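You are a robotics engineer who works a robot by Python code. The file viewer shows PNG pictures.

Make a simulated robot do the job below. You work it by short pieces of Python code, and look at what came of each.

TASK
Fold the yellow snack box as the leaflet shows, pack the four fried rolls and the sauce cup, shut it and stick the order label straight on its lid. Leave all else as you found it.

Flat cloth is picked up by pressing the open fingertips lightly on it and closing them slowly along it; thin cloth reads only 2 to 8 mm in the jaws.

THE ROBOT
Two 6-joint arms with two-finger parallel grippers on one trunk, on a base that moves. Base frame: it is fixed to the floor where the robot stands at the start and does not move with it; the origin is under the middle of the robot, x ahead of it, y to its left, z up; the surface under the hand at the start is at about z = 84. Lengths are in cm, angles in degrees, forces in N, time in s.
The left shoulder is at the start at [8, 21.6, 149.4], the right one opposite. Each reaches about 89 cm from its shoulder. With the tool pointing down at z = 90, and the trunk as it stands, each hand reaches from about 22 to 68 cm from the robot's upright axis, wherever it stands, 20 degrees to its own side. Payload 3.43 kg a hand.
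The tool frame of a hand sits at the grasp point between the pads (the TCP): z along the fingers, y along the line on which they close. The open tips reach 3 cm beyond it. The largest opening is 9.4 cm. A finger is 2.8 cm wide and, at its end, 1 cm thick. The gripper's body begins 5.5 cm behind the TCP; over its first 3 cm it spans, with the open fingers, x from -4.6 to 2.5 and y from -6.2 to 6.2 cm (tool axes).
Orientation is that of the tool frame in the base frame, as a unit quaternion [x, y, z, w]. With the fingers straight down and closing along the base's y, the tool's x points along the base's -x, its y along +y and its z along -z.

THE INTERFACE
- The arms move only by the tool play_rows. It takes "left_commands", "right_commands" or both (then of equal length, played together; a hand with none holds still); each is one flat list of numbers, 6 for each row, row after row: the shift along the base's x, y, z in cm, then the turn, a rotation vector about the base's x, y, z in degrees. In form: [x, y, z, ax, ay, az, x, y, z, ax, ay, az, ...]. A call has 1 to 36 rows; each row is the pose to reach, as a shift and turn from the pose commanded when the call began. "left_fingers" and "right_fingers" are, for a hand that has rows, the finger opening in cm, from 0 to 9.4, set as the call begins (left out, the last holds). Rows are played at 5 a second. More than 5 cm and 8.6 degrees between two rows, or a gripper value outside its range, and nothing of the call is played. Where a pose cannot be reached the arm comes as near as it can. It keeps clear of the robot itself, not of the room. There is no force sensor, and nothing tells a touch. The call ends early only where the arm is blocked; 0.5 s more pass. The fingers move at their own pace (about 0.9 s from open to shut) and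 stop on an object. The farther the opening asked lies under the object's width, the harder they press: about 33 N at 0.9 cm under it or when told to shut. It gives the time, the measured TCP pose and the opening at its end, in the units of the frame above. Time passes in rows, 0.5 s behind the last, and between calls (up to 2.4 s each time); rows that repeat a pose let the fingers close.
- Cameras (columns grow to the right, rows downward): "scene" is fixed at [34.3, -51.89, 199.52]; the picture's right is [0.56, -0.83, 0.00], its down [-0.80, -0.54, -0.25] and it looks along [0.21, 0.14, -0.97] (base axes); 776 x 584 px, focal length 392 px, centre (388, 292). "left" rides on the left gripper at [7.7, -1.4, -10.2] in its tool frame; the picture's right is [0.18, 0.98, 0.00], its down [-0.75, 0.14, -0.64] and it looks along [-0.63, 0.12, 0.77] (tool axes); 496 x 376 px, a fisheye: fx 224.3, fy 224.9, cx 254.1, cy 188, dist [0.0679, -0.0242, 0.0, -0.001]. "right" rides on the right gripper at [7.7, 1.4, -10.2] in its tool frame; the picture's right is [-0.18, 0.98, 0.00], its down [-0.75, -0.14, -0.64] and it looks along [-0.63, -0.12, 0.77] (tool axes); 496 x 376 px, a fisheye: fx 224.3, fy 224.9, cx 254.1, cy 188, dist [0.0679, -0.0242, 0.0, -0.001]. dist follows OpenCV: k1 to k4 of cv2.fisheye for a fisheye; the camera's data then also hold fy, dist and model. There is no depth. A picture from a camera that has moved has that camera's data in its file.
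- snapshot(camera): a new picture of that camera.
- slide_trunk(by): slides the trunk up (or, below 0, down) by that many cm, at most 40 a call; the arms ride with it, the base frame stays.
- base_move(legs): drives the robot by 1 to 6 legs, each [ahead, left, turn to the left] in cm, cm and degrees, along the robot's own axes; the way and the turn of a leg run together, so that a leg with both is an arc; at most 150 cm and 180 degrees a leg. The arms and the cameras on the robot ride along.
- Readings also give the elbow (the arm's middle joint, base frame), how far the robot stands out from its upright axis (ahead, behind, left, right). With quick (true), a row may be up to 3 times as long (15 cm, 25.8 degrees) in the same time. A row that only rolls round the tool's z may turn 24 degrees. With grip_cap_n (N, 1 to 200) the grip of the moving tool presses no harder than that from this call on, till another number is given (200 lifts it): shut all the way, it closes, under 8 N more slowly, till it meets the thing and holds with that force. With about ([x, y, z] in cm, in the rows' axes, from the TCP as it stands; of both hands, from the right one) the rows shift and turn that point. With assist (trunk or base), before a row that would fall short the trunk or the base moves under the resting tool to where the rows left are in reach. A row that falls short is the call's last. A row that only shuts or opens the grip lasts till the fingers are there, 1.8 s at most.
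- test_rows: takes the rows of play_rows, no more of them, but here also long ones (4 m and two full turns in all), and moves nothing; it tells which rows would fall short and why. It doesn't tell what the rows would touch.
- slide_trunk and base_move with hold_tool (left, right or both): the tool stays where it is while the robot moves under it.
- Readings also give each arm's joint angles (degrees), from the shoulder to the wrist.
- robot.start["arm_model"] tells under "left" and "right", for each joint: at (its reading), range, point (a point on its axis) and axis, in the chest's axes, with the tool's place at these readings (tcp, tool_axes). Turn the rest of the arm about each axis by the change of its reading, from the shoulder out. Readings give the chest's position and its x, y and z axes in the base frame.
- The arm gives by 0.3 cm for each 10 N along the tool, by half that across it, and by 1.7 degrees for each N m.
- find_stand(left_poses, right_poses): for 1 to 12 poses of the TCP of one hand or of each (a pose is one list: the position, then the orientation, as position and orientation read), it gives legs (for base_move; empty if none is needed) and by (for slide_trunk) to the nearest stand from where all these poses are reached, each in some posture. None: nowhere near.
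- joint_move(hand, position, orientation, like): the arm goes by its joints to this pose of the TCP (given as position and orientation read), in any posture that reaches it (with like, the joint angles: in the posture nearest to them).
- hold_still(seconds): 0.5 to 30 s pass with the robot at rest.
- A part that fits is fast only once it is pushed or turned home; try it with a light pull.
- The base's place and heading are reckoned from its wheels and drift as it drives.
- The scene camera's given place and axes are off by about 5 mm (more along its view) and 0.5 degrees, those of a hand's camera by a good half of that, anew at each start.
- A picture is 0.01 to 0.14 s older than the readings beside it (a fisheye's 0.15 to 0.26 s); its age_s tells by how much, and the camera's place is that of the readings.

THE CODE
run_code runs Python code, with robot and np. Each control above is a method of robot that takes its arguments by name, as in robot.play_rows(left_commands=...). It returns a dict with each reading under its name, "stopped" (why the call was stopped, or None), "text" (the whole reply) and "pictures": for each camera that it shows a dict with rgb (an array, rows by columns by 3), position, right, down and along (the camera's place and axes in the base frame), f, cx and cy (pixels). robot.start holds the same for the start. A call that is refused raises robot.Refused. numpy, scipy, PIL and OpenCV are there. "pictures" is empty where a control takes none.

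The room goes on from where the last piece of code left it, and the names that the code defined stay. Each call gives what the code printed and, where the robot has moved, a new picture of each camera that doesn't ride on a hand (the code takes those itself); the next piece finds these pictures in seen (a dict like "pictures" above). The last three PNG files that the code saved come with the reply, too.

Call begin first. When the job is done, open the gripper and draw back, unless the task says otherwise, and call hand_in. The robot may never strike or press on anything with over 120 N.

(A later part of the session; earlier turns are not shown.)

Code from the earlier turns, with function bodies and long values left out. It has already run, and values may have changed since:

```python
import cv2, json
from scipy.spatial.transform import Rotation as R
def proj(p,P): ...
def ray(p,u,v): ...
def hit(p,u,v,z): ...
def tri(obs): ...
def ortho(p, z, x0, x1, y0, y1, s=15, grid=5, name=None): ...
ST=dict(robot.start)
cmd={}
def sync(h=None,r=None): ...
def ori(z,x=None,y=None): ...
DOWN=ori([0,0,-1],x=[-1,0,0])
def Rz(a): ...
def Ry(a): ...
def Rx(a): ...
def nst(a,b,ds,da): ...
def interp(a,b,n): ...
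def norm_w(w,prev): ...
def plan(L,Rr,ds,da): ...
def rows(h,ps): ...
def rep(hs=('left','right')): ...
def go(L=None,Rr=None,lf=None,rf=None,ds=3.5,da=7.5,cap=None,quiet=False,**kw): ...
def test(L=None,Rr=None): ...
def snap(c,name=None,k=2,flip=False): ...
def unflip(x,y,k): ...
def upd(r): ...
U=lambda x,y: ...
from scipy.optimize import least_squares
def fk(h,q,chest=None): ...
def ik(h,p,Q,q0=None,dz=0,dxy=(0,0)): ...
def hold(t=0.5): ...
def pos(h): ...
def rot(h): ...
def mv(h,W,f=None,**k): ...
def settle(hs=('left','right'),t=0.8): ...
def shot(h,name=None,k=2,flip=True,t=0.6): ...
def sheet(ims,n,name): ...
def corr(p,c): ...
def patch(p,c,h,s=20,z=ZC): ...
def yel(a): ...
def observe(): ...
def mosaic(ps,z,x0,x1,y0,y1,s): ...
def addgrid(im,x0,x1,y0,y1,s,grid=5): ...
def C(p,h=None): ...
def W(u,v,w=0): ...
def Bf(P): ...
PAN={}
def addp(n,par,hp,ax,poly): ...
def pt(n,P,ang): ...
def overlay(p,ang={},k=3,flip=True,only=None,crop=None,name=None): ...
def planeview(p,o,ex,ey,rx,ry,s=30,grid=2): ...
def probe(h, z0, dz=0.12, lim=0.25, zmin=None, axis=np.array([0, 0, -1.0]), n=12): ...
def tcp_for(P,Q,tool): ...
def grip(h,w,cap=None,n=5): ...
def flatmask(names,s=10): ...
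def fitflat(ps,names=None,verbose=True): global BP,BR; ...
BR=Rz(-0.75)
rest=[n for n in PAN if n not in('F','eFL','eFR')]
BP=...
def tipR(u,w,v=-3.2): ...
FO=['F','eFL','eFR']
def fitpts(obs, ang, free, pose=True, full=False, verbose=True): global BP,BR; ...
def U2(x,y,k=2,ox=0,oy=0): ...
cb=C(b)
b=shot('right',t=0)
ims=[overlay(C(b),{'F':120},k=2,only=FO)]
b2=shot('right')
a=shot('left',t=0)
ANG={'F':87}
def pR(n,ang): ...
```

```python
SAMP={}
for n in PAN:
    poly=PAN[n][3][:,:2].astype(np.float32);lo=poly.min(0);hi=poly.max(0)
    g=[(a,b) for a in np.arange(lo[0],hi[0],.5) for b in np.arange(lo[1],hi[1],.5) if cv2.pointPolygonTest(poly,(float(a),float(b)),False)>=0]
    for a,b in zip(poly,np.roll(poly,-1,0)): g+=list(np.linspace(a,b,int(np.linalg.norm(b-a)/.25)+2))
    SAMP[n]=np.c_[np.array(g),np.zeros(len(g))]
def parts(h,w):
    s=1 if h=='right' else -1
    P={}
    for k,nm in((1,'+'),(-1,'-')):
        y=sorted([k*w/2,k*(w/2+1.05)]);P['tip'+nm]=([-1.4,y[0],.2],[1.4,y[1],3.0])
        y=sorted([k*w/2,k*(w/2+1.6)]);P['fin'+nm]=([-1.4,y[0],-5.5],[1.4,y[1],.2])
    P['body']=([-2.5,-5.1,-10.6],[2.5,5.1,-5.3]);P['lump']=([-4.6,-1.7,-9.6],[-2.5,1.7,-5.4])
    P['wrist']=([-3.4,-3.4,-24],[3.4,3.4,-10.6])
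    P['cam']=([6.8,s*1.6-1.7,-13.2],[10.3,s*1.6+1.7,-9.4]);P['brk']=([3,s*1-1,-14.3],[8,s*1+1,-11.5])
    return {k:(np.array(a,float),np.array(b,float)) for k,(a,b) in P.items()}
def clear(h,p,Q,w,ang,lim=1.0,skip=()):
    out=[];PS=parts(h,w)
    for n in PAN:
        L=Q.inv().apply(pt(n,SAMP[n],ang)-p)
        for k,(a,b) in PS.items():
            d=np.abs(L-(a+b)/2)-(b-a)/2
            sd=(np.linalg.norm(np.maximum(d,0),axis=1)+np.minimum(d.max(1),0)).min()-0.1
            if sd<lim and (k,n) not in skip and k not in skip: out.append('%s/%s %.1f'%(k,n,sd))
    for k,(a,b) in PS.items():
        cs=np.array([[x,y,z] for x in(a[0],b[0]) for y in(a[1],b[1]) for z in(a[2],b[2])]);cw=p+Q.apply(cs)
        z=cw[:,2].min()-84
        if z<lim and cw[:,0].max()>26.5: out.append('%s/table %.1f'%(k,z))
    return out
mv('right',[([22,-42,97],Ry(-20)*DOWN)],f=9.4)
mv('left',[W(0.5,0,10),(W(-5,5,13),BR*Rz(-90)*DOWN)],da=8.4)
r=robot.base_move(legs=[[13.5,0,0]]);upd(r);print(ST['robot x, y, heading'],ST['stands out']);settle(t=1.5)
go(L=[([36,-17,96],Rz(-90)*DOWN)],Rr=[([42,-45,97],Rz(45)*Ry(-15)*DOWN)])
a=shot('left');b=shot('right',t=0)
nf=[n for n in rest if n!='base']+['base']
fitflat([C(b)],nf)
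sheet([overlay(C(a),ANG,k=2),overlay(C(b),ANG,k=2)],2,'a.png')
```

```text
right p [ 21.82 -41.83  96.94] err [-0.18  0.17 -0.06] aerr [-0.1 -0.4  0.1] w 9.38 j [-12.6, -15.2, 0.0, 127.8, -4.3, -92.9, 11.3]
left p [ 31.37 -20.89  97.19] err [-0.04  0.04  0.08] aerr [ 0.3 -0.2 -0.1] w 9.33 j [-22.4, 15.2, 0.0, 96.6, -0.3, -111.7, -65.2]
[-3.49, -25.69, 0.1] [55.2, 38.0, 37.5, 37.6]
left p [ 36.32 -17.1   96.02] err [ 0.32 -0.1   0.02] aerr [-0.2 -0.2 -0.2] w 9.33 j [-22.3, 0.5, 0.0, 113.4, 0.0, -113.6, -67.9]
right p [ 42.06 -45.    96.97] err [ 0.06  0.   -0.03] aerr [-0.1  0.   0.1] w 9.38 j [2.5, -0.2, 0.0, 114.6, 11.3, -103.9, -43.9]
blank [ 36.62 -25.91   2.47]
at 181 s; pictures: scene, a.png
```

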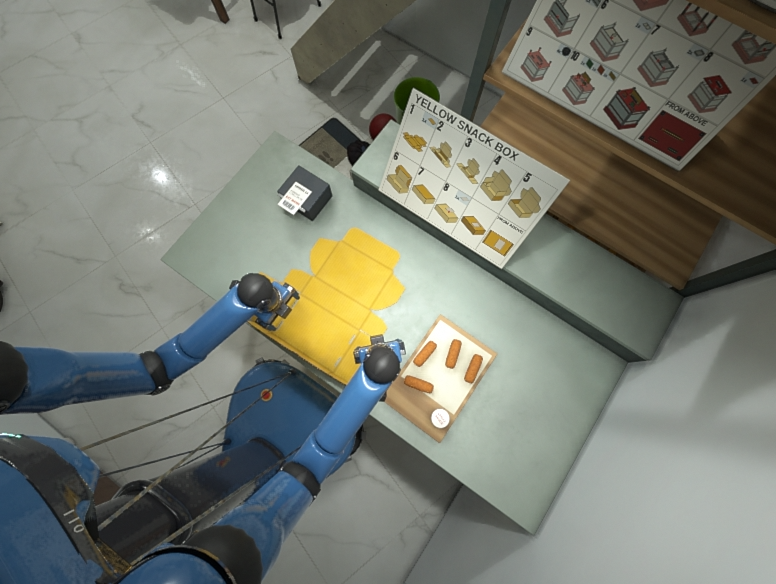

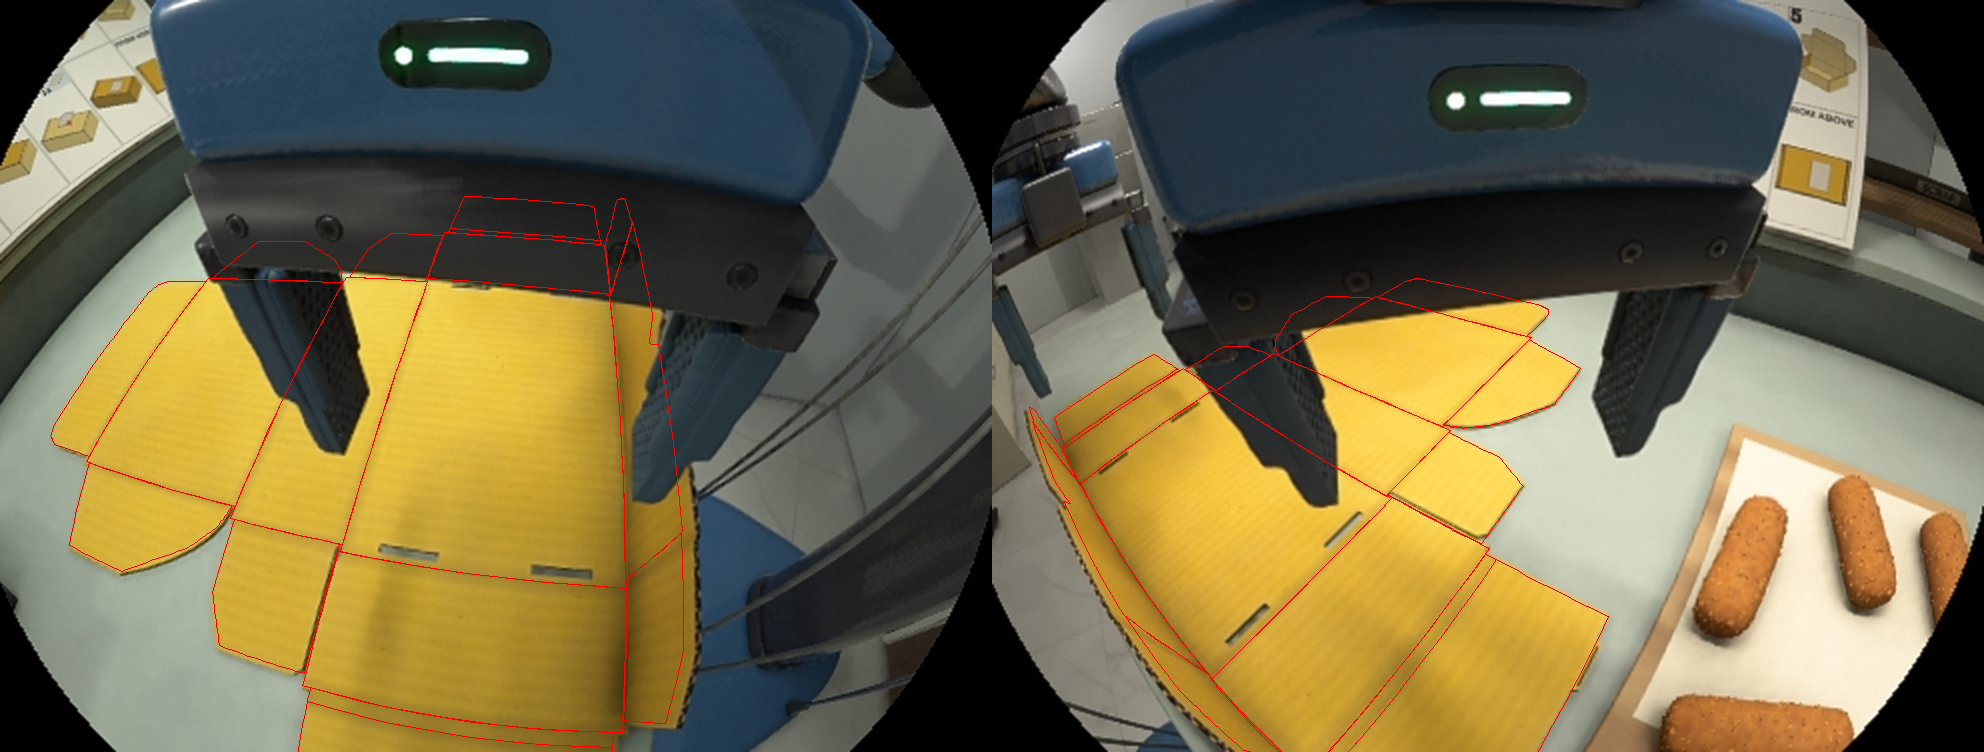

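```python
ca=C(a);cb=C(b)
ANG=fitpts([(ca,'eFL',(-7.3,17.3),U2(626,724)),(ca,'eFL',(-12.1,17.3),U2(681,727)),(ca,'base',(7.15,10.95),U2(339,551)),(cb,'eFL',(-13.5,14.8),U2(1027,413,ox=992)),(cb,'F',(-13.95,-1.1),U2(1064,516,ox=992))],ANG,['F'],pose=False)
def PP(n,u,v,ang,w=0): return pt(n,[u,v,w],ang)
# left pinch on the front wall
def pinchF(ang,v=2.8,h=5.3,side=-90):
    r=pR('F',ang);z=r.apply([1,0,0]);x=r.apply([0,1 if side<0 else -1,0])
    return PP('F',-7.15-h,v,ang),ori(z,x=x)
pF,QF=pinchF(ANG);print(pF,ik('left',pF,QF))
B0,R0_=BP.copy(),BR
def rolled(a,piv=25.0):
    c=B0+R0_.apply([0,piv,0]);r=R.from_rotvec(R0_.apply([1,0,0])*np.radians(-a))
    return c+r.apply(B0-c),r*R0_
def dustR(ang,depth=1.3,u=21.5):
    r=pR('dR',ang);z=r.apply([0,1,0]);x=r.apply([1,0,0])
    return PP('dR',u,-9.8-depth-3,ang),ori(z,x=x)
BP,BR=rolled(11);print('A',pinchF(ANG)[0],ik('left',*pinchF(ANG)))
A=dict(ANG,B=-2,dR=18);p,Q=dustR(A);print(p,ik('right',p,Q),clear('right',p,Q,5,A))
BP,BR=B0.copy(),R0_
for B,lid,dR in[(18,0,28),(40,0,25),(60,0,20),(90,-5,20),(110,-15,20),(124,-25,20)]:
    A=dict(ANG,B=B,lid=lid,dR=dR);p,Q=dustR(A);print(B,np.round(p,1),ik('right',p,Q),clear('right',p,Q,0.7,A,skip=[(k,'dR') for k in('tip+','tip-','fin+','fin-')]))
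QP=BR*Ry(-33)*DOWN;pP=tcp_for(W(0.6,0,0.11),QP,[1.4,0,3]);print(pP,ik('left',pP,QP),clear('left',pP,QP,9.4,A))
```

```text
fit {'F': np.float64(80.2)} [ 36.62 -25.91  84.11] [ 2.47  0.   -0.  ] res [2.4 2.1 0.9 2.1 5.7]
[ 28.45121002 -23.46130357  89.33265702] (array([-43., -11.,   0., 112.,  -7., -94., -45.]), 0.0)
A [ 28.39064383 -22.0582037   93.4726618 ] (array([-35., -16.,   0., 123.,   3., -93., -52.]), 0.0)
[ 58.69558142 -37.98770848  92.3424333 ] (array([   6.,   29.,    0.,   57.,   52.,  -88., -172.]), 6.22) []
18 [ 57.4 -38.6  90.5] (array([   5.,   19.,    0.,   72.,   47.,  -80., -172.]), 9.94) []
40 [ 54.2 -38.9  94.7] (array([   3.,    8.,    0.,   94.,   44.,  -76., -172.]), 12.86) []
60 [ 50.3 -39.2  97.3] (array([  16.,   12.,    0.,   70., -100.,   89.,  -69.]), 0.0) []
90 [ 43.5 -39.5  98.6] (array([ 19.,   1.,   0.,  81.,  88., -92.,  87.]), 0.0) []
110 [ 39.9 -39.6  97.9] (array([ 22.,  -4.,   0.,  83.,  91., -95.,  74.]), 0.0) []
124 [ 37.9 -39.7  97. ] (array([ 23.,  -6.,   0.,  82.,  92., -97.,  68.]), 0.0) []
[ 36.75670065 -25.90539628  87.49850635] (array([-46.,  -7.,   0., 100., -26., -71.,  52.]), 0.0) ['tip+/base 0.1', 'tip-/base 0.1', 'tip+/table 0.2', 'tip-/table 0.2']
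at 181 s; pictures: none, as the robot has not moved
```

```python
q=[6,29,0,57,70,-88,150]
BP,BR=rolled(11)
for dR in (10,18,25):
    A=dict(ANG,B=-2,dR=dR);p,Q=dustR(A);print(p,ik('right',p,Q,q),clear('right',p,Q,5,A))
BP,BR=B0.copy(),R0_
for B,lid,dR in[(18,0,28),(40,0,25),(60,0,20),(90,-5,20),(110,-15,20),(124,-25,20)]:
    A=dict(ANG,B=B,lid=lid,dR=dR);p,Q=dustR(A);s=ik('right',p,Q,q);q=s[0];print(B,np.round(p,1),s)
```

```text
[ 58.68621664 -38.24181219  91.79908219] (array([ 10.,  46.,   0.,  12.,  65., -84., 148.]), 2.08) []
[ 58.69558142 -37.98770848  92.3424333 ] (array([  9.,  48.,   0.,  12.,  59., -83., 151.]), 0.76) []
[ 58.70045047 -37.70520078  92.78493641] (array([  7.,  43.,   0.,  26.,  53., -86., 159.]), 0.0) []
18 [ 57.4 -38.6  90.5] (array([ 11.,  37.,   0.,  27.,  64., -82., 135.]), 0.0)
40 [ 54.2 -38.9  94.7] (array([ 13.,  20.,   0.,  60.,  72., -86., 128.]), 0.0)
60 [ 50.3 -39.2  97.3] (array([ 16.,  12.,   0.,  70.,  80., -89., 111.]), 0.0)
90 [ 43.5 -39.5  98.6] (array([ 19.,   1.,   0.,  81.,  88., -92.,  87.]), 0.0)
110 [ 39.9 -39.6  97.9] (array([ 22.,  -4.,   0.,  83.,  91., -95.,  74.]), 0.0)
124 [ 37.9 -39.7  97. ] (array([ 23.,  -6.,   0.,  82.,  92., -97.,  68.]), 0.0)
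at 181 s; pictures: none, as the robot has not moved
```

```python
go(L=[(pF+[-1,0,7],QF)],Rr=[([42,-47,99],Rz(45)*Ry(-25)*DOWN)],lf=3.5)
r=robot.slide_trunk(by=-5,hold_tool='both');upd(r);print(r['stopped']);settle();rep()
BP,BR=rolled(11);A=dict(ANG,B=-2,dR=20);pD,QD=dustR(A);BP,BR=B0.copy(),R0_
zD=QD.apply([0,0,1])
wait=pD-zD*8+[0,0,3]
Qm=ori(zD+[0.3,0,-0.6],x=[-0.2,1,0.5])
WP=[([46,-48,100],ori([0.35,0.35,-0.87],x=[-1,0.4,0])),([50,-47,100],ori([0.2,0.6,-0.75],x=[0,1,0.5])),(wait,QD)]
q=ST['right_joint angles']
for w in WP: s=ik('right',np.array(w[0],float),w[1],q);q=s[0];print(s)
out=plan(None,WP,3.5,7.5)
print(min(min(float(c.split()[-1]) for c in clear('right',p,Q,6,ANG,lim=99)) for p,Q in out['right']))
test(Rr=WP)
```

```text
left p [ 27.61 -23.64  96.28] err [ 0.16 -0.18 -0.05] aerr [-0.2 -0.1 -0. ] w 3.5 j [-44.6, -9.7, 0.0, 123.7, -7.3, -107.0, -45.7]
right p [ 42.   -46.95  99.03] err [0.   0.05 0.03] aerr [-0.1 -0.2  0.3] w 9.38 j [10.4, -2.6, 0.0, 118.8, 20.6, -100.6, -48.9]
None
left p [ 27.69 -23.67  96.28] err [0. 0. 0.] aerr [0. 0. 0.] w 3.5 j [-44.6, -7.4, 0.0, 128.6, -7.8, -114.3, -46.8]
right p [ 42.07 -46.94  99.03] err [0. 0. 0.] aerr [0. 0. 0.] w 9.38 j [10.6, 0.0, 0.0, 123.2, 21.6, -107.3, -46.3]
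(array([  13.,    5.,    0.,  118.,   26., -104.,   22.]), 0.0)
(array([  17.,   15.,    0.,  100.,   43., -108.,   91.]), 0.0)
(array([  15.,   40.,    0.,   49.,   57., -105.,  172.]), 0.0)
10.5
right hand would fall short: row 3 (row 3: joint 6 at its end (1 is at the shoulder); short by 0.5 cm and 13.0 degrees; another posture of the arm reaches the last pose; with assist the robot looks for a place from which the rows are in reach)
at 184 s; pictures: scene
```

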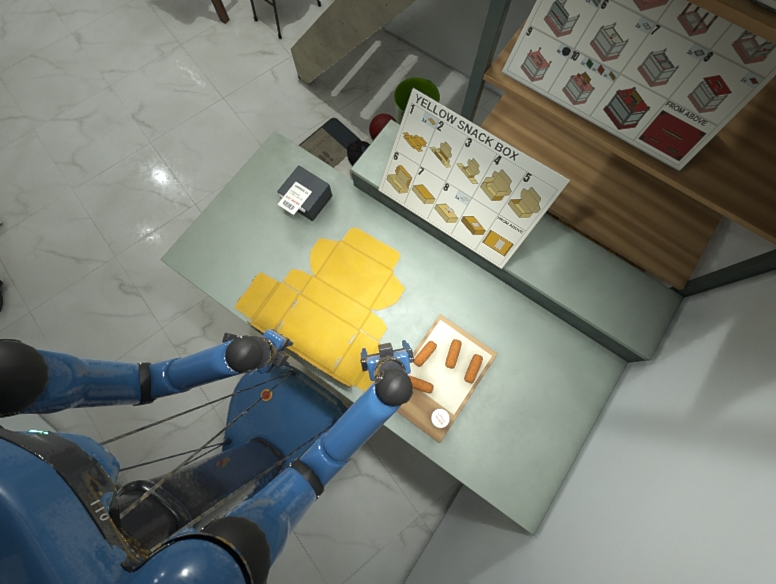

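```python
def dustR(ang,depth=1.3,u=21.5):
    r=pR('dR',ang);z=r.apply([0,1,0]);x=r.apply([-1,0,0])
    return PP('dR',u,-9.8-depth-3,ang),ori(z,x=x)
SK=[(k,'dR') for k in('tip+','tip-','fin+','fin-')]
q=ST['right_joint angles']
BP,BR=rolled(11)
for dR in (10,18,25):
    A=dict(ANG,B=-2,dR=dR);p,Q=dustR(A);print(np.round(p,1),ik('right',p,Q,q),clear('right',p,Q,5,A,lim=3,skip=SK))
    p=p-Q.apply([0,0,6]);print('   ',ik('right',p,Q,q),clear('right',p,Q,5,A,lim=3,skip=SK))
BP,BR=B0.copy(),R0_
for B,lid,dR in[(18,0,28),(40,0,25),(60,0,20),(90,-5,20),(110,-15,20),(124,-25,20)]:
    A=dict(ANG,B=B,lid=lid,dR=dR);p,Q=dustR(A);s=ik('right',p,Q,q);q=s[0];print(B,np.round(p,1),s,clear('right',p,Q,.7,A,lim=2.5,skip=SK))
```

```text
[ 58.7 -38.2  91.8] (array([ 10.,  49.,   0.,  12.,  65., -89., -30.]), 0.64) ['tip+/lid 2.7', 'tip-/lid 2.7']
    (array([ 16.,  51.,   0.,  12.,  63., -94., -30.]), 0.68) []
[ 58.7 -38.   92.3] (array([  9.,  42.,   0.,  32.,  59., -92., -18.]), 0.0) ['tip+/lid 2.7', 'tip-/lid 2.7']
    (array([ 14.,  43.,   0.,  35.,  58., -99., -17.]), 0.0) []
[ 58.7 -37.7  92.8] (array([  7.,  38.,   0.,  44.,  53., -94., -11.]), 0.0) ['tip+/lid 2.7', 'tip-/lid 2.7']
    (array([  12.,   39.,    0.,   48.,   53., -101.,   -9.]), 0.0) []
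18 [ 57.4 -38.6  90.5] (array([ 11.,  31.,   0.,  46.,  63., -88., -34.]), 0.0) ['tip+/lid 1.2', 'tip-/lid 1.2']
40 [ 54.2 -38.9  94.7] (array([ 13.,  18.,   0.,  69.,  71., -88., -45.]), 0.0) ['tip+/lid 1.2', 'tip-/lid 1.2']
60 [ 50.3 -39.2  97.3] (array([ 16.,  11.,   0.,  78.,  80., -91., -62.]), 0.0) ['tip+/lid 1.2', 'tip-/lid 1.2']
90 [ 43.5 -39.5  98.6] (array([ 20.,  -0.,   0.,  89.,  88., -92., -86.]), 0.0) ['tip+/lid 1.2', 'tip-/lid 1.2']
110 [ 39.9 -39.6  97.9] (array([ 22.,  -5.,   0.,  91.,  91., -95., -98.]), 0.0) ['tip+/lid 1.2', 'tip-/lid 1.2']
124 [ 37.9 -39.7  97. ] (array([  24.,   -7.,    0.,   91.,   92.,  -97., -105.]), 0.0) ['tip+/lid 1.2', 'tip-/lid 1.2', 'cam/iR 1.4', 'cam/table 1.6']
at 184 s; pictures: none, as the robot has not moved
```

```python
BP,BR=rolled(11);A=dict(ANG,B=-2,dR=20);pD,QD=dustR(A);pF2,QF2=pinchF(ANG)
BP,BR=rolled(5.5);pF1,QF1=pinchF(ANG);BP,BR=B0.copy(),R0_
wait=pD-QD.apply([0,0,9])+[0,0,2]
go(L=[(pF,QF)],Rr=[([50,-47,100],Rz(20)*Rx(30)*DOWN),(wait,QD)],rf=6)
a=shot('left');grip('left',0,cap=25)
mv('left',[(pF1,QF1),(pF2,QF2)],ds=0.8)
a2=shot('left');b=shot('right',t=0)
BP,BR=rolled(11)
sheet([overlay(C(a2),ANG,k=2),overlay(C(b),ANG,k=2)],2,'a.png')
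```

```text
left p [ 27.98 -23.53  93.94] err [-0.47 -0.07  4.61] aerr [-0.   0.1 -0.3] w 3.5 j [-44.0, -8.7, 0.0, 125.5, -7.5, -109.7, -46.6]
right p [ 44.21 -46.85  99.22] err [-14.93  -1.23   0.11] aerr [-39.7 -35.   24.1] w 6.0 j [10.0, 8.0, 0.0, 114.7, 23.0, -115.0, -36.6]
left width 0.04 t 188.2 
left p [ 27.82 -22.25  98.09] err [-0.57 -0.19  4.62] aerr [ 0.1 -0.2 -0.1] w 0.04 j [-36.1, -11.8, 0.0, 135.7, 2.3, -109.4, -49.7]
at 190 s; pictures: scene, a.png
```

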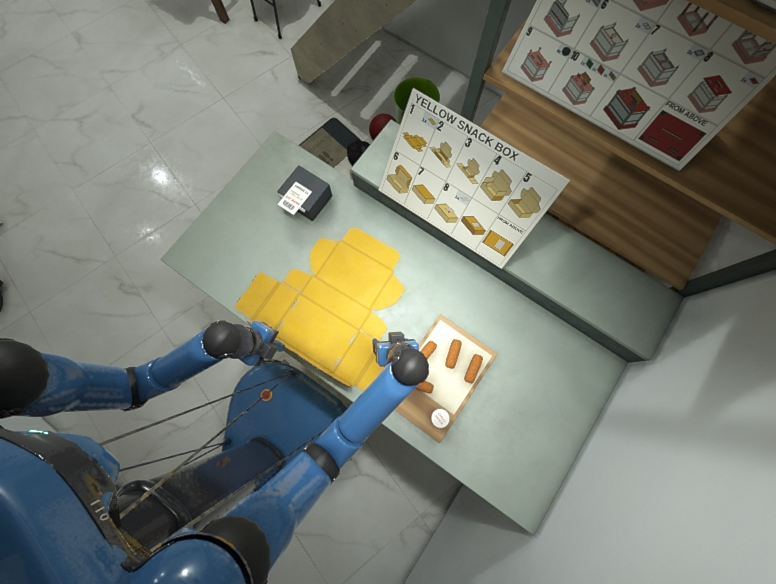

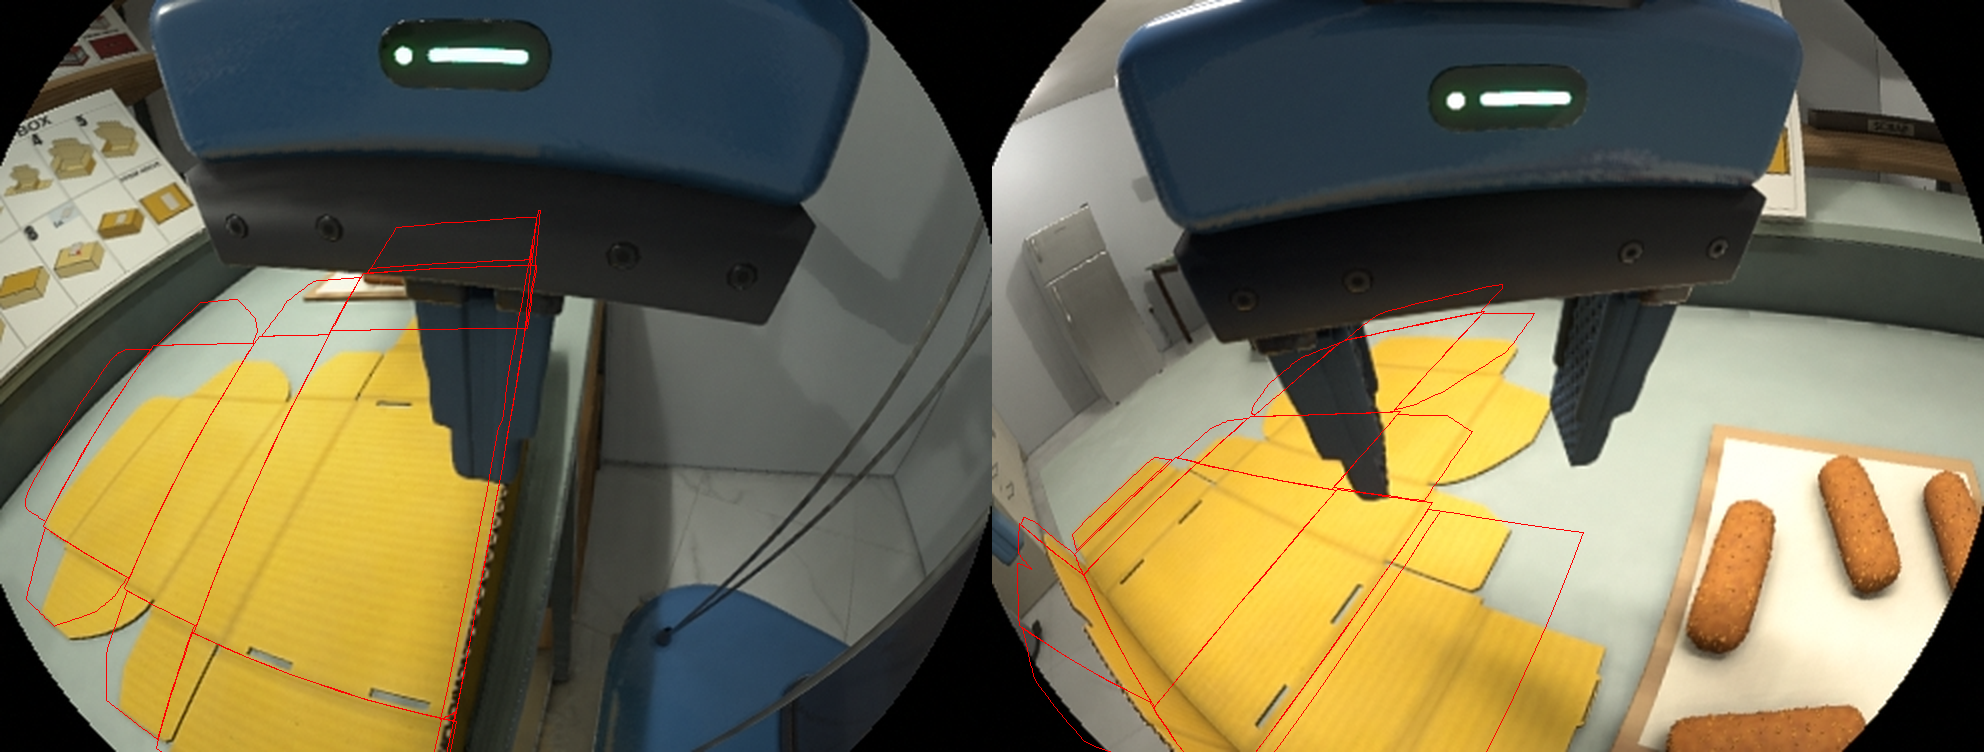

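```python
BP,BR=B0.copy(),R0_
class Halt(Exception): pass
def go(L=None,Rr=None,lf=None,rf=None,ds=3.5,da=7.5,cap=None,quiet=False,check=True,**kw):
    if lf is not None and L is None: L=[None]
    if rf is not None and Rr is None: Rr=[None]
    out=plan(L,Rr,ds,da);hs=list(out);n=len(out[hs[0]]);i=0
    while i<n:
        m=min(36,n-i)
        for h in hs:
            for j in range(m):
                if np.degrees((out[h][i+j][1]*cmd[h][1].inv()).magnitude())>165: m=j;break
        a={h+'_commands':rows(h,out[h][i:i+m]) for h in hs}
        if check and m>1:
            t=robot.test_rows(**a)['text']
            if 'every row is in reach' not in t: raise Halt('not played (%d of %d): '%(i,n)+t)
        if lf is not None and i==0: a['left_fingers']=float(lf)
        if rf is not None and i==0: a['right_fingers']=float(rf)
        if cap is not None: a['grip_cap_n']=cap
        r=robot.play_rows(**a,**kw);upd(r)
        for h in hs: cmd[h]=out[h][i+m-1]
        bad=r['stopped'] or 'short' in r['text'] or any(np.linalg.norm(pos(h)-cmd[h][0])>2 for h in hs)
        if bad:
            rep(hs)
            for h in hs: sync(h)
            raise Halt(str(r['stopped'])+r['text'])
        i+=m
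    if not quiet: rep(hs)
    return True
settle()
mv('left',[(pF+[-1,0,6],QF)],f=3.5)
mv('left',[(pF,QF)])
mv('right',[([48,-46,97],Rz(45)*Ry(-45)*DOWN),(wait,QD)])
a=shot('left');overlay(C(a),ANG,k=2,name='a.png')
```

```text
left p [ 27.48 -23.37  95.34] err [0.03 0.09 0.01] aerr [-0.1  0.1  0.4] w 3.49 j [-44.4, -8.4, 0.0, 127.8, -7.6, -112.5, -46.1]
left p [ 28.57 -23.37  89.29] err [ 0.12  0.09 -0.04] aerr [-0.1  0.2  0.4] w 3.49 j [-42.9, -10.2, 0.0, 118.3, -7.0, -101.2, -46.0]
right p [ 59.19 -45.76  98.9 ] err [ 0.05 -0.14 -0.21] aerr [0.3 0.2 0.1] w 6.0 j [16.1, 41.8, 0.0, 44.9, 57.0, -104.9, -10.7]
at 197 s; pictures: scene, a.png
```

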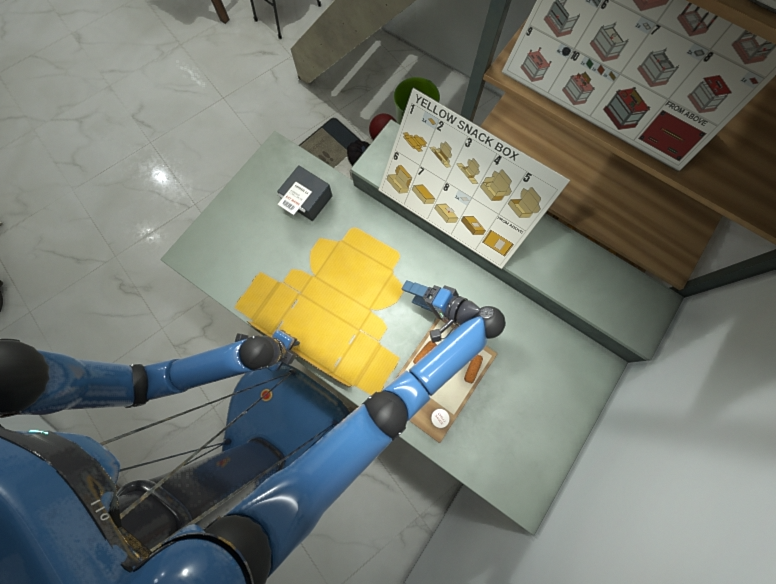

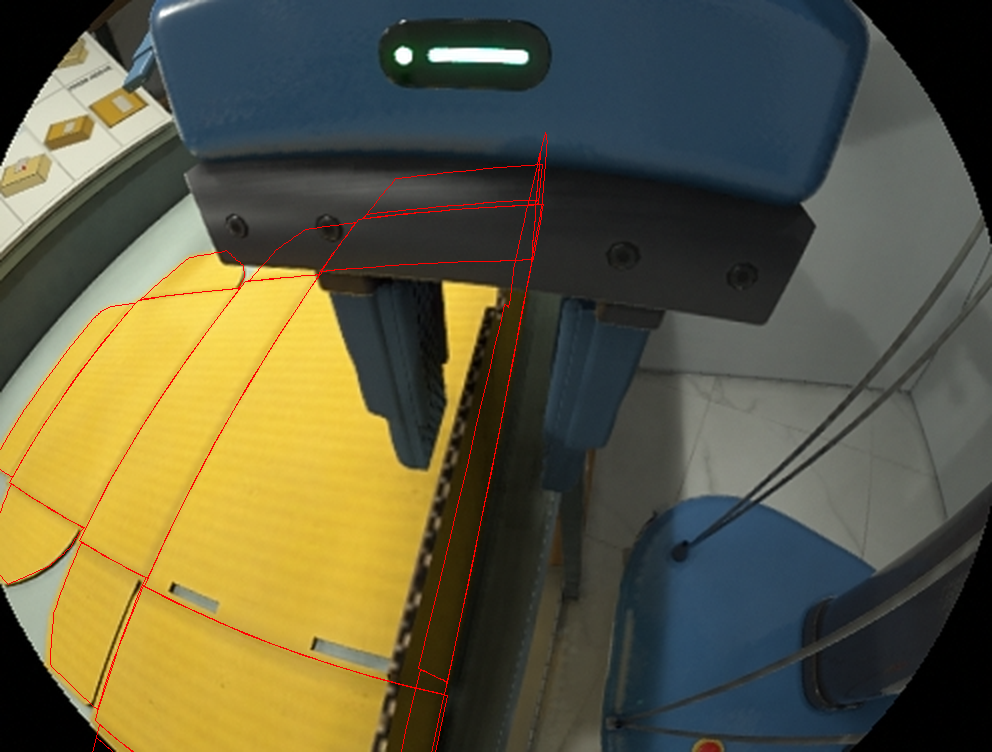

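```python
mv('left',[pF+[0.12,0,0]])
grip('left',0,cap=25)
mv('left',[(pF1+[0.12,0,0],QF1),(pF2+[0.12,0,0],QF2)],ds=0.8)
a2=shot('left');b=shot('right',t=0)
BP,BR=rolled(11)
sheet([overlay(C(a2),ANG,k=2),overlay(C(b),ANG,k=2)],2,'a.png')
```

```text
left p [ 28.73 -23.41  89.33] err [ 0.16  0.05 -0.  ] aerr [-0.1  0.1  0.4] w 3.49 j [-42.7, -10.0, 0.0, 118.0, -6.9, -101.0, -46.2]
left width 0.72 t 200.0 
left p [ 28.62 -21.99  93.65] err [0.11 0.07 0.18] aerr [-0.4  0.3  0.1] w 0.72 j [-34.1, -14.0, 0.0, 128.7, 3.2, -100.3, -51.3]
at 202 s; pictures: scene, a.png
```

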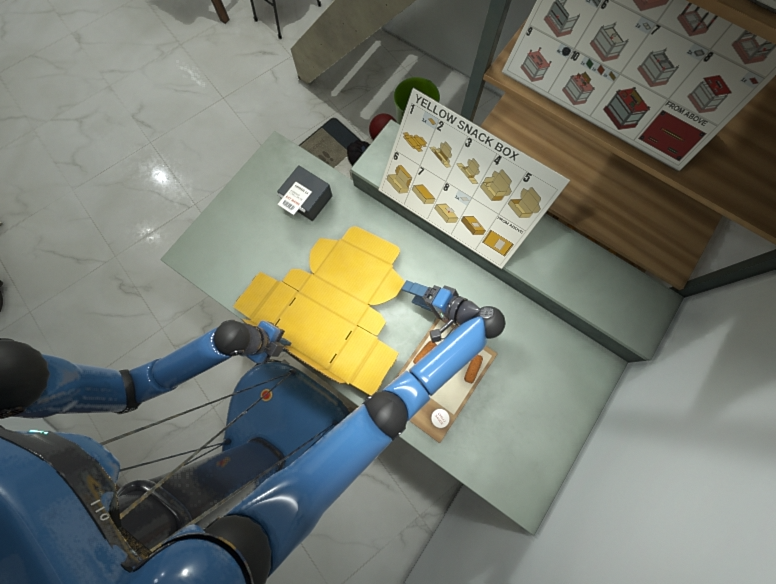

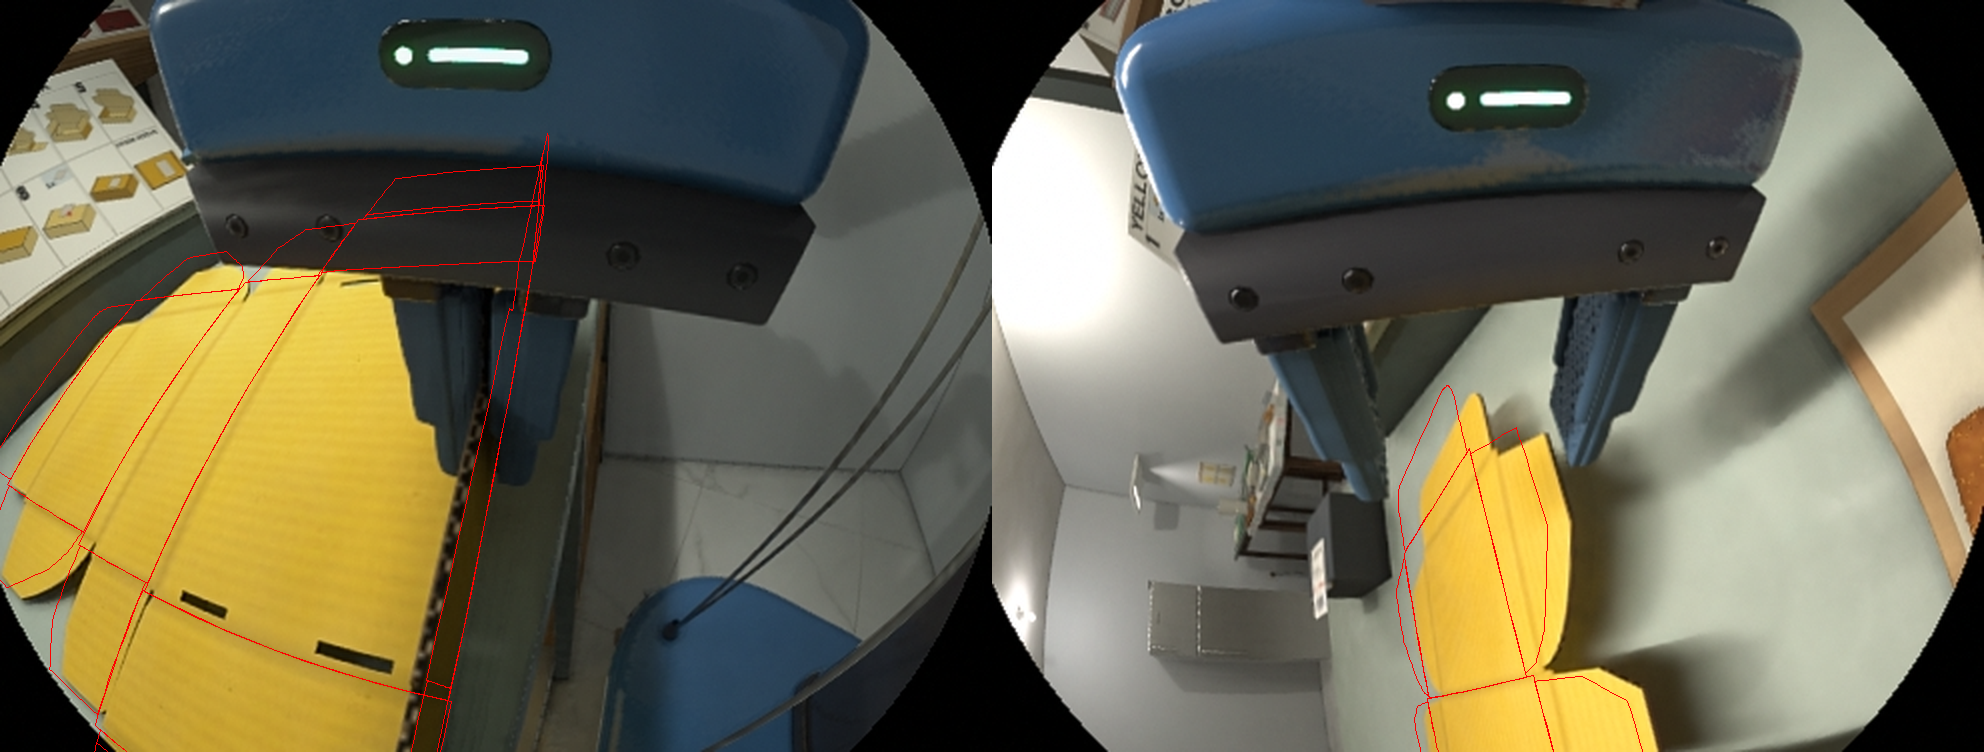

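```python
ca=C(a2);cb=C(b);O=dict(ox=992)
obs=[(cb,'dR',(25.6,-15.65),U2(1546,433,**O)),(cb,'dR',(20.2,-15.65),U2(1571,523,**O)),(cb,'lid',(28,-9.8),U2(1497,453,**O)),(cb,'dR',(14.3,-9.8),U2(1549,668,**O)),(cb,'eBR',(13.5,-14.8),U2(1601,668,**O)),(cb,'eBR',(12.1,-17.3),U2(1643,688,**O)),
(ca,'base',(-3.8,10.24),U2(355,656)),(ca,'base',(3.8,10.24),U2(204,604)),(ca,'base',(7.25,10.55),U2(152,592)),(ca,'dL',(14.3,9.8),U2(94,543)),(ca,'dL',(20.2,15.65),U2(24,599)),(ca,'base',(3.8,-10.24),U2(361,283)),(ca,'dR',(14.3,-9.8),U2(248,298))]
A=fitpts(obs,ANG,['B','lid','dR'],full=True)
for u,v in[(21.5,-15.65),(21.5,-9.8)]: print(PP('dR',u,v,A))
sheet([overlay(ca,A,k=2),overlay(cb,A,k=2)],2,'a.png')
```

```text
fit {'B': np.float64(0.1), 'lid': np.float64(0.0), 'dR': np.float64(1.1)} [ 36.58 -25.39  88.81] [  2.97   3.74 -10.64] res [1.6 0.5 1.1 2.7 0.1 1.6 0.3 0.8 1.4 0.3 1.5 0.6 3.3]
[ 58.81996825 -39.89624608  90.20726356]
[ 58.51043502 -34.17307691  89.03592935]
at 202 s; pictures: a.png
```

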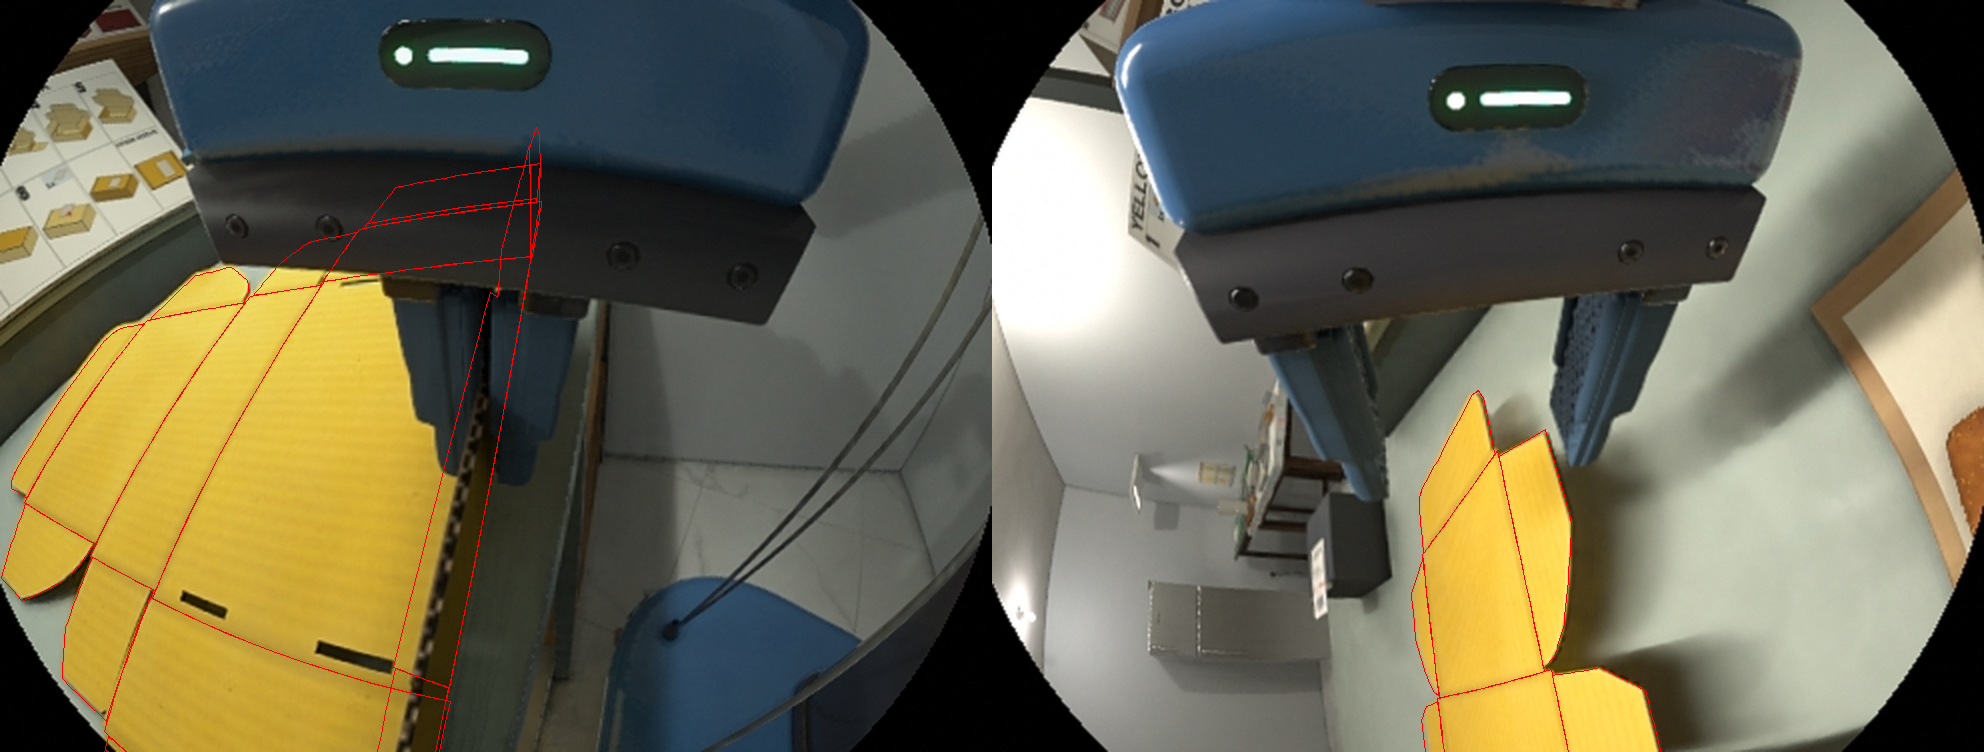

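```python
A2=dict(A,dR=18);pD,QD=dustR(A2,u=22)
print(clear('right',pD,QD,6,A,lim=2))
mv('right',[(pD-QD.apply([0,0,6]),QD),(pD,QD)],ds=1.5)
grip('right',0.5,cap=200)
a2=shot('left');b=shot('right',t=0)
sheet([overlay(C(a2),A2,k=2),overlay(C(b),A2,k=2)],2,'a.png')
```

```text
['tip-/dR 1.6', 'fin-/dR 1.2', 'tip-/table 2.0']
Traceback (most recent call last):
  File "code43", line 4, in <module>
    mv('right',[(pD-QD.apply([0,0,6]),QD),(pD,QD)],ds=1.5)
    ~~^^^^^^^^^^^^^^^^^^^^^^^^^^^^^^^^^^^^^^^^^^^^^^^^^^^^
  File "code11", line 8, in mv
    return go(L=W,lf=f,**k) if h=='left' else go(Rr=W,rf=f,**k)
                                              ~~^^^^^^^^^^^^^^^
  File "code40", line 16, in go
    if 'every row is in reach' not in t: raise Halt('not played (%d of %d): '%(i,n)+t)
                                         ^^^^^^^^^^^^^^^^^^^^^^^^^^^^^^^^^^^^^^^^^^^^^
Halt: not played (0 of 8): right hand would fall short: row 4, 5, 6, 7, 8 (row 4: the arm is stretched; short by 0.5 cm and 0.0 degrees; the last pose is in reach with the trunk moved by -15.0 cm; with assist the robot looks for a place from which the rows are in reach)
at 202 s; pictures: scene
```

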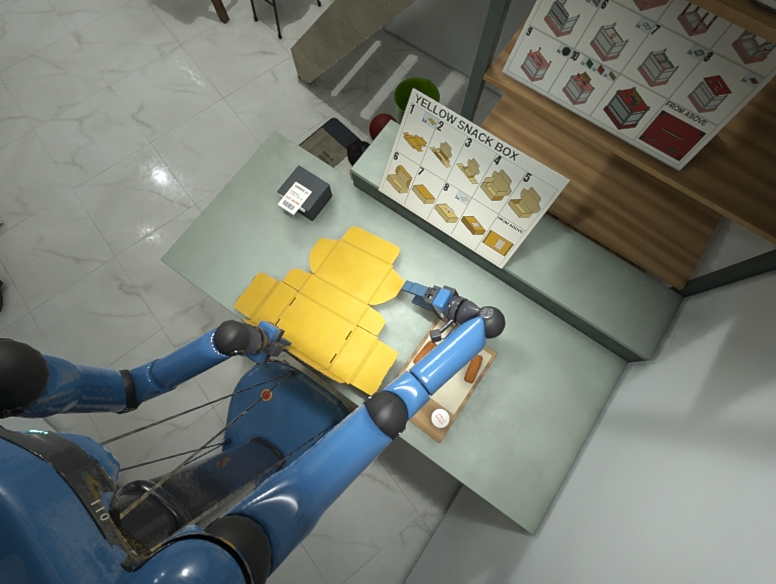

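```python
r=robot.slide_trunk(by=-4,hold_tool='both');upd(r);print(r['stopped']);hold(.6);rep();sync()
A2=dict(A,dR=19);pD,QD=dustR(A2,u=21.8)
mv('right',[(pD-QD.apply([0,0,6]),QD),(pD,QD)],ds=1.5)
b=shot('right');ims=[overlay(C(b),A,k=2)]
grip('right',0.5,cap=200)
a2=shot('left');b=shot('right',t=0)
sheet(ims+[overlay(C(b),A2,k=2)],2,'a.png')
```

```text
None
left p [ 28.64 -21.96  93.61] err [0.13 0.1  0.14] aerr [-0.2  0.3  0. ] w 0.72 j [-34.1, -11.3, 0.0, 134.2, 3.3, -108.5, -50.8]
right p [ 59.34 -45.76  99.16] err [ 0.2  -0.14  0.05] aerr [0.1 0.1 0.3] w 6.0 j [16.0, 40.7, 0.0, 54.3, 59.1, -109.3, -3.4]
right p [ 59.21 -37.64  90.94] err [ 0.1   0.26 -0.18] aerr [-0.1  0.1 -0.2] w 6.0 j [8.5, 40.1, 0.0, 39.8, 58.7, -96.0, -10.5]
right width 0.72 t 208.8
at 209 s; pictures: scene, a.png
```

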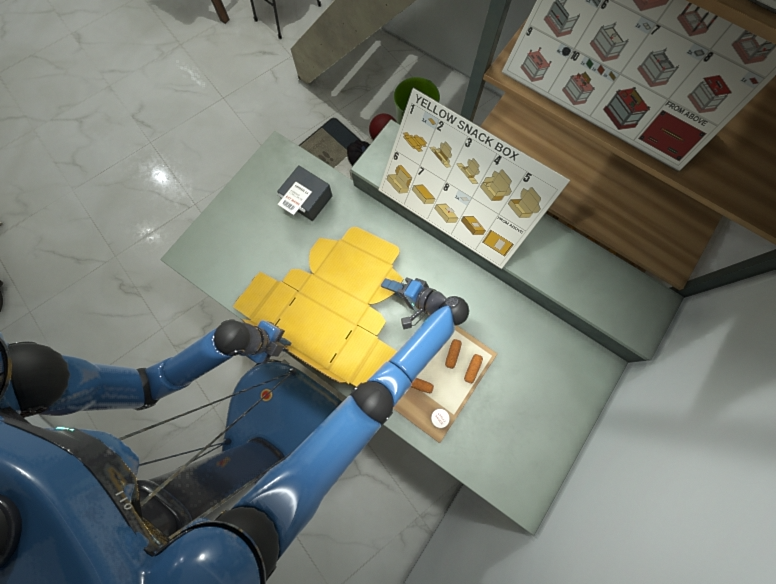

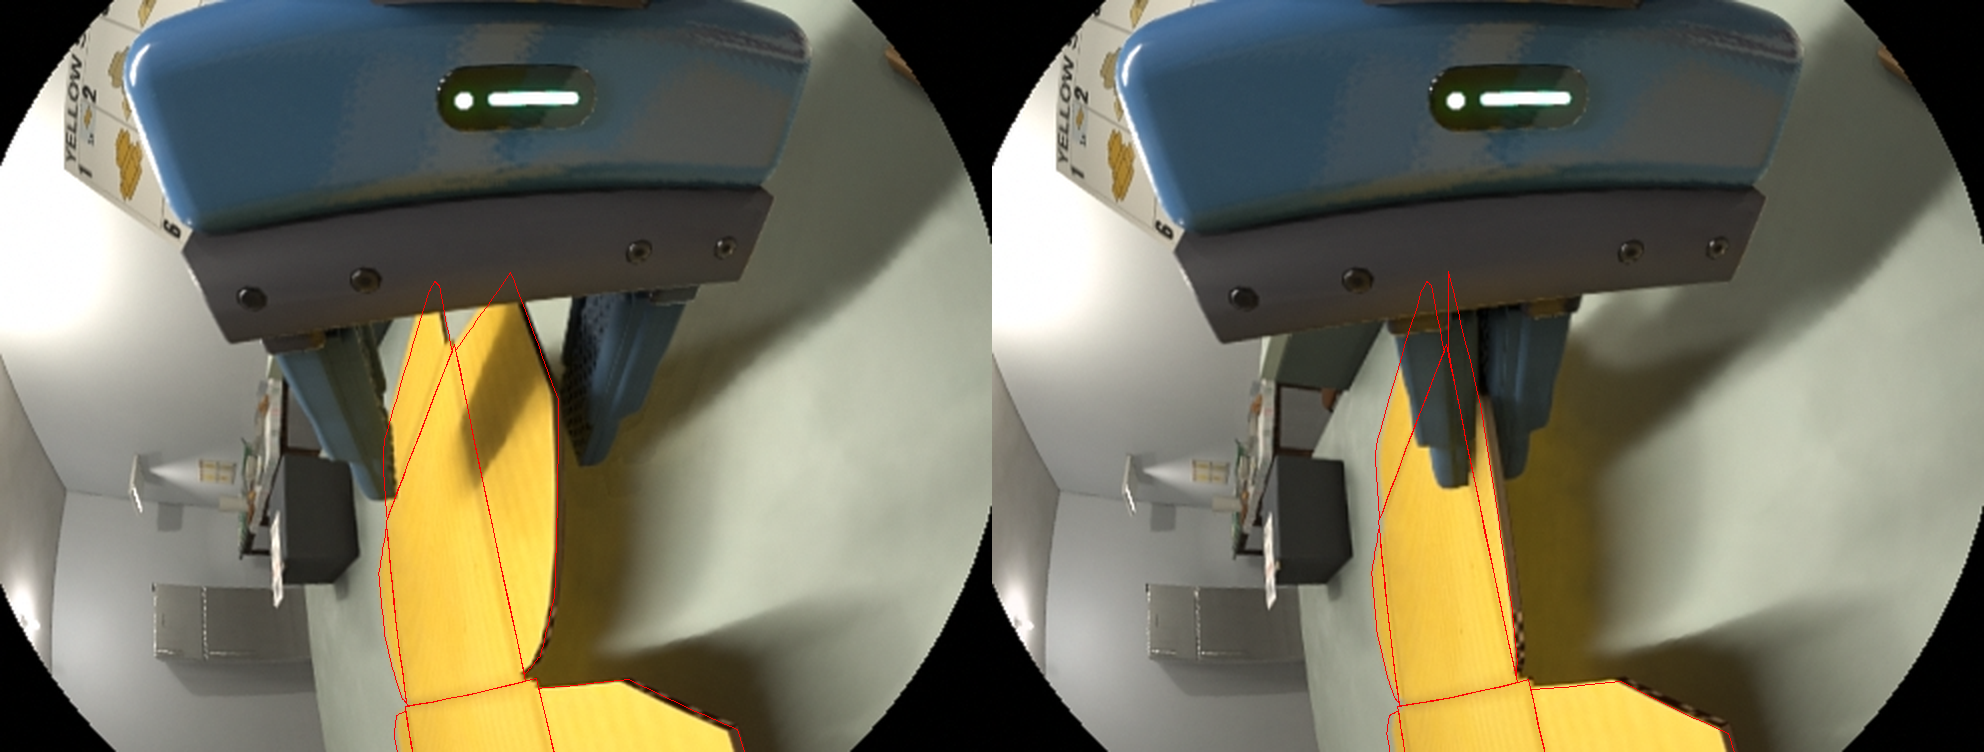

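```python
def dustR(ang,depth=1.3,u=21.8):
    r=pR('dR',ang);z=r.apply([0,1,0]);x=r.apply([-1,0,0])
    return PP('dR',u,-9.8-depth-3,ang,w=-0.2),ori(z,x=x)
BP,BR=B0+[0.1,0,0],R0_
A=dict(ANG,B=16,dR=27);pD,QD=dustR(A);print(pD,ik('right',pD,QD))
go(L=[(pF+[0.12,0,0.05],QF)],Rr=[(pD,QD)],ds=0.6,da=2)
grip('left',3.5)
mv('left',[pF+[-0.8,0,5.5]])
a2=shot('left');b=shot('right',t=0)
sheet([overlay(C(a2),A,k=2),overlay(C(b),A,k=2)],2,'a.png')
```

```text
[ 58.03260351 -38.72622196  89.85332499] (array([ 11.,  31.,   0.,  51.,  64., -91., -27.]), 0.0)
left p [ 28.56 -23.5   89.42] err [-0.01 -0.04  0.04] aerr [-0.1 -0.   0.2] w 0.72 j [-43.1, -8.4, 0.0, 124.1, -7.2, -108.6, -47.1]
right p [ 57.88 -38.61  89.71] err [-0.15  0.12 -0.14] aerr [ 0.4  0.2 -0.2] w 0.73 j [10.8, 30.9, 0.0, 51.8, 64.0, -91.4, -26.4]
left width 3.51 t 213.6 
Traceback (most recent call last):
  File "code45", line 9, in <module>
    mv('left',[pF+[-0.8,0,5.5]])
    ~~^^^^^^^^^^^^^^^^^^^^^^^^^^
  File "code11", line 8, in mv
    return go(L=W,lf=f,**k) if h=='left' else go(Rr=W,rf=f,**k)
           ~~^^^^^^^^^^^^^^
  File "code40", line 16, in go
    if 'every row is in reach' not in t: raise Halt('not played (%d of %d): '%(i,n)+t)
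                                         ^^^^^^^^^^^^^^^^^^^^^^^^^^^^^^^^^^^^^^^^^^^^^
Halt: not played (0 of 2): left hand would fall short: row 2 (row 2: joint 5 at its end (1 is at the shoulder); short by 2.0 cm and 0.0 degrees; the last pose is in reach with the trunk moved by 5.0 cm; with assist the robot looks for a place from which the rows are in reach)
at 214 s; pictures: scene
```

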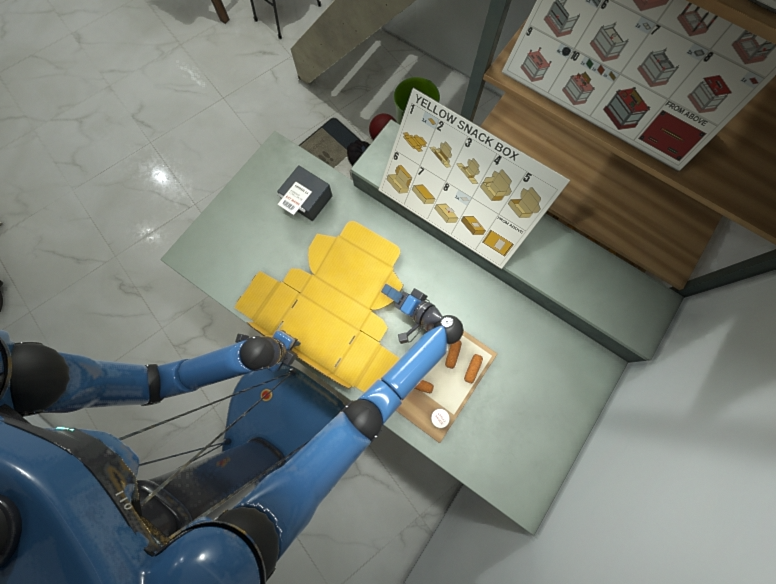

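```python
def pathclear(h,WPs,w,ang,lim=0.8,skip=()):
    ps=plan(WPs if h=='left' else None,WPs if h=='right' else None,1.0,4)[h];best={}
    for i,(p,Q) in enumerate(ps):
        for c in clear(h,p,Q,w,ang,lim,skip):
            k,v=c.split();v=float(v)
            if k not in best or v<best[k][0]: best[k]=(v,'%d/%d'%(i+1,len(ps)))
    print(h,'clear:',best);return best
QP=BR*Ry(-33)*DOWN;pP=tcp_for(W(0.6,0,0.11),QP,[1.4,0,3])
A['F']=83
Q1=Rx(-22)*QF
WP=[(pF+[-0.4,0,2],Rx(-10)*QF),(pF+[-0.9,0,6.5],Q1),(pP+[-1,0,9],QP),(pP+[0,0,0.6],QP)]
pathclear('left',WP[:2],3.5,A);pathclear('left',WP[1:],3.5,A)
mv('left',WP[:2]);pathclear('left',WP[2:],9.4,A)
mv('left',WP[2:3],f=9.4)
a2=shot('left');b=shot('right',t=0)
sheet([overlay(C(a2),A,k=2),overlay(C(b),A,k=2)],2,'a.png')
```

```text
left clear: {}
left clear: {'tip+/base': (0.7, '38/38'), 'tip-/base': (0.7, '38/38')}
left p [ 27.46 -23.52  95.82] err [-0.09 -0.06 -0.01] aerr [ 0.2 -0.2  0.2] w 3.51 j [-31.5, -13.8, 0.0, 138.7, 12.8, -104.4, -48.5]
left clear: {'tip+/base': (0.7, '31/31'), 'tip-/base': (0.7, '31/31')}
left p [ 35.87 -26.03  96.43] err [ 0.01 -0.12 -0.07] aerr [-0.1  0.1  0.4] w 9.36 j [-47.7, -2.9, 0.0, 126.5, -25.1, -100.1, 40.8]
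at 218 s; pictures: scene, a.png
```

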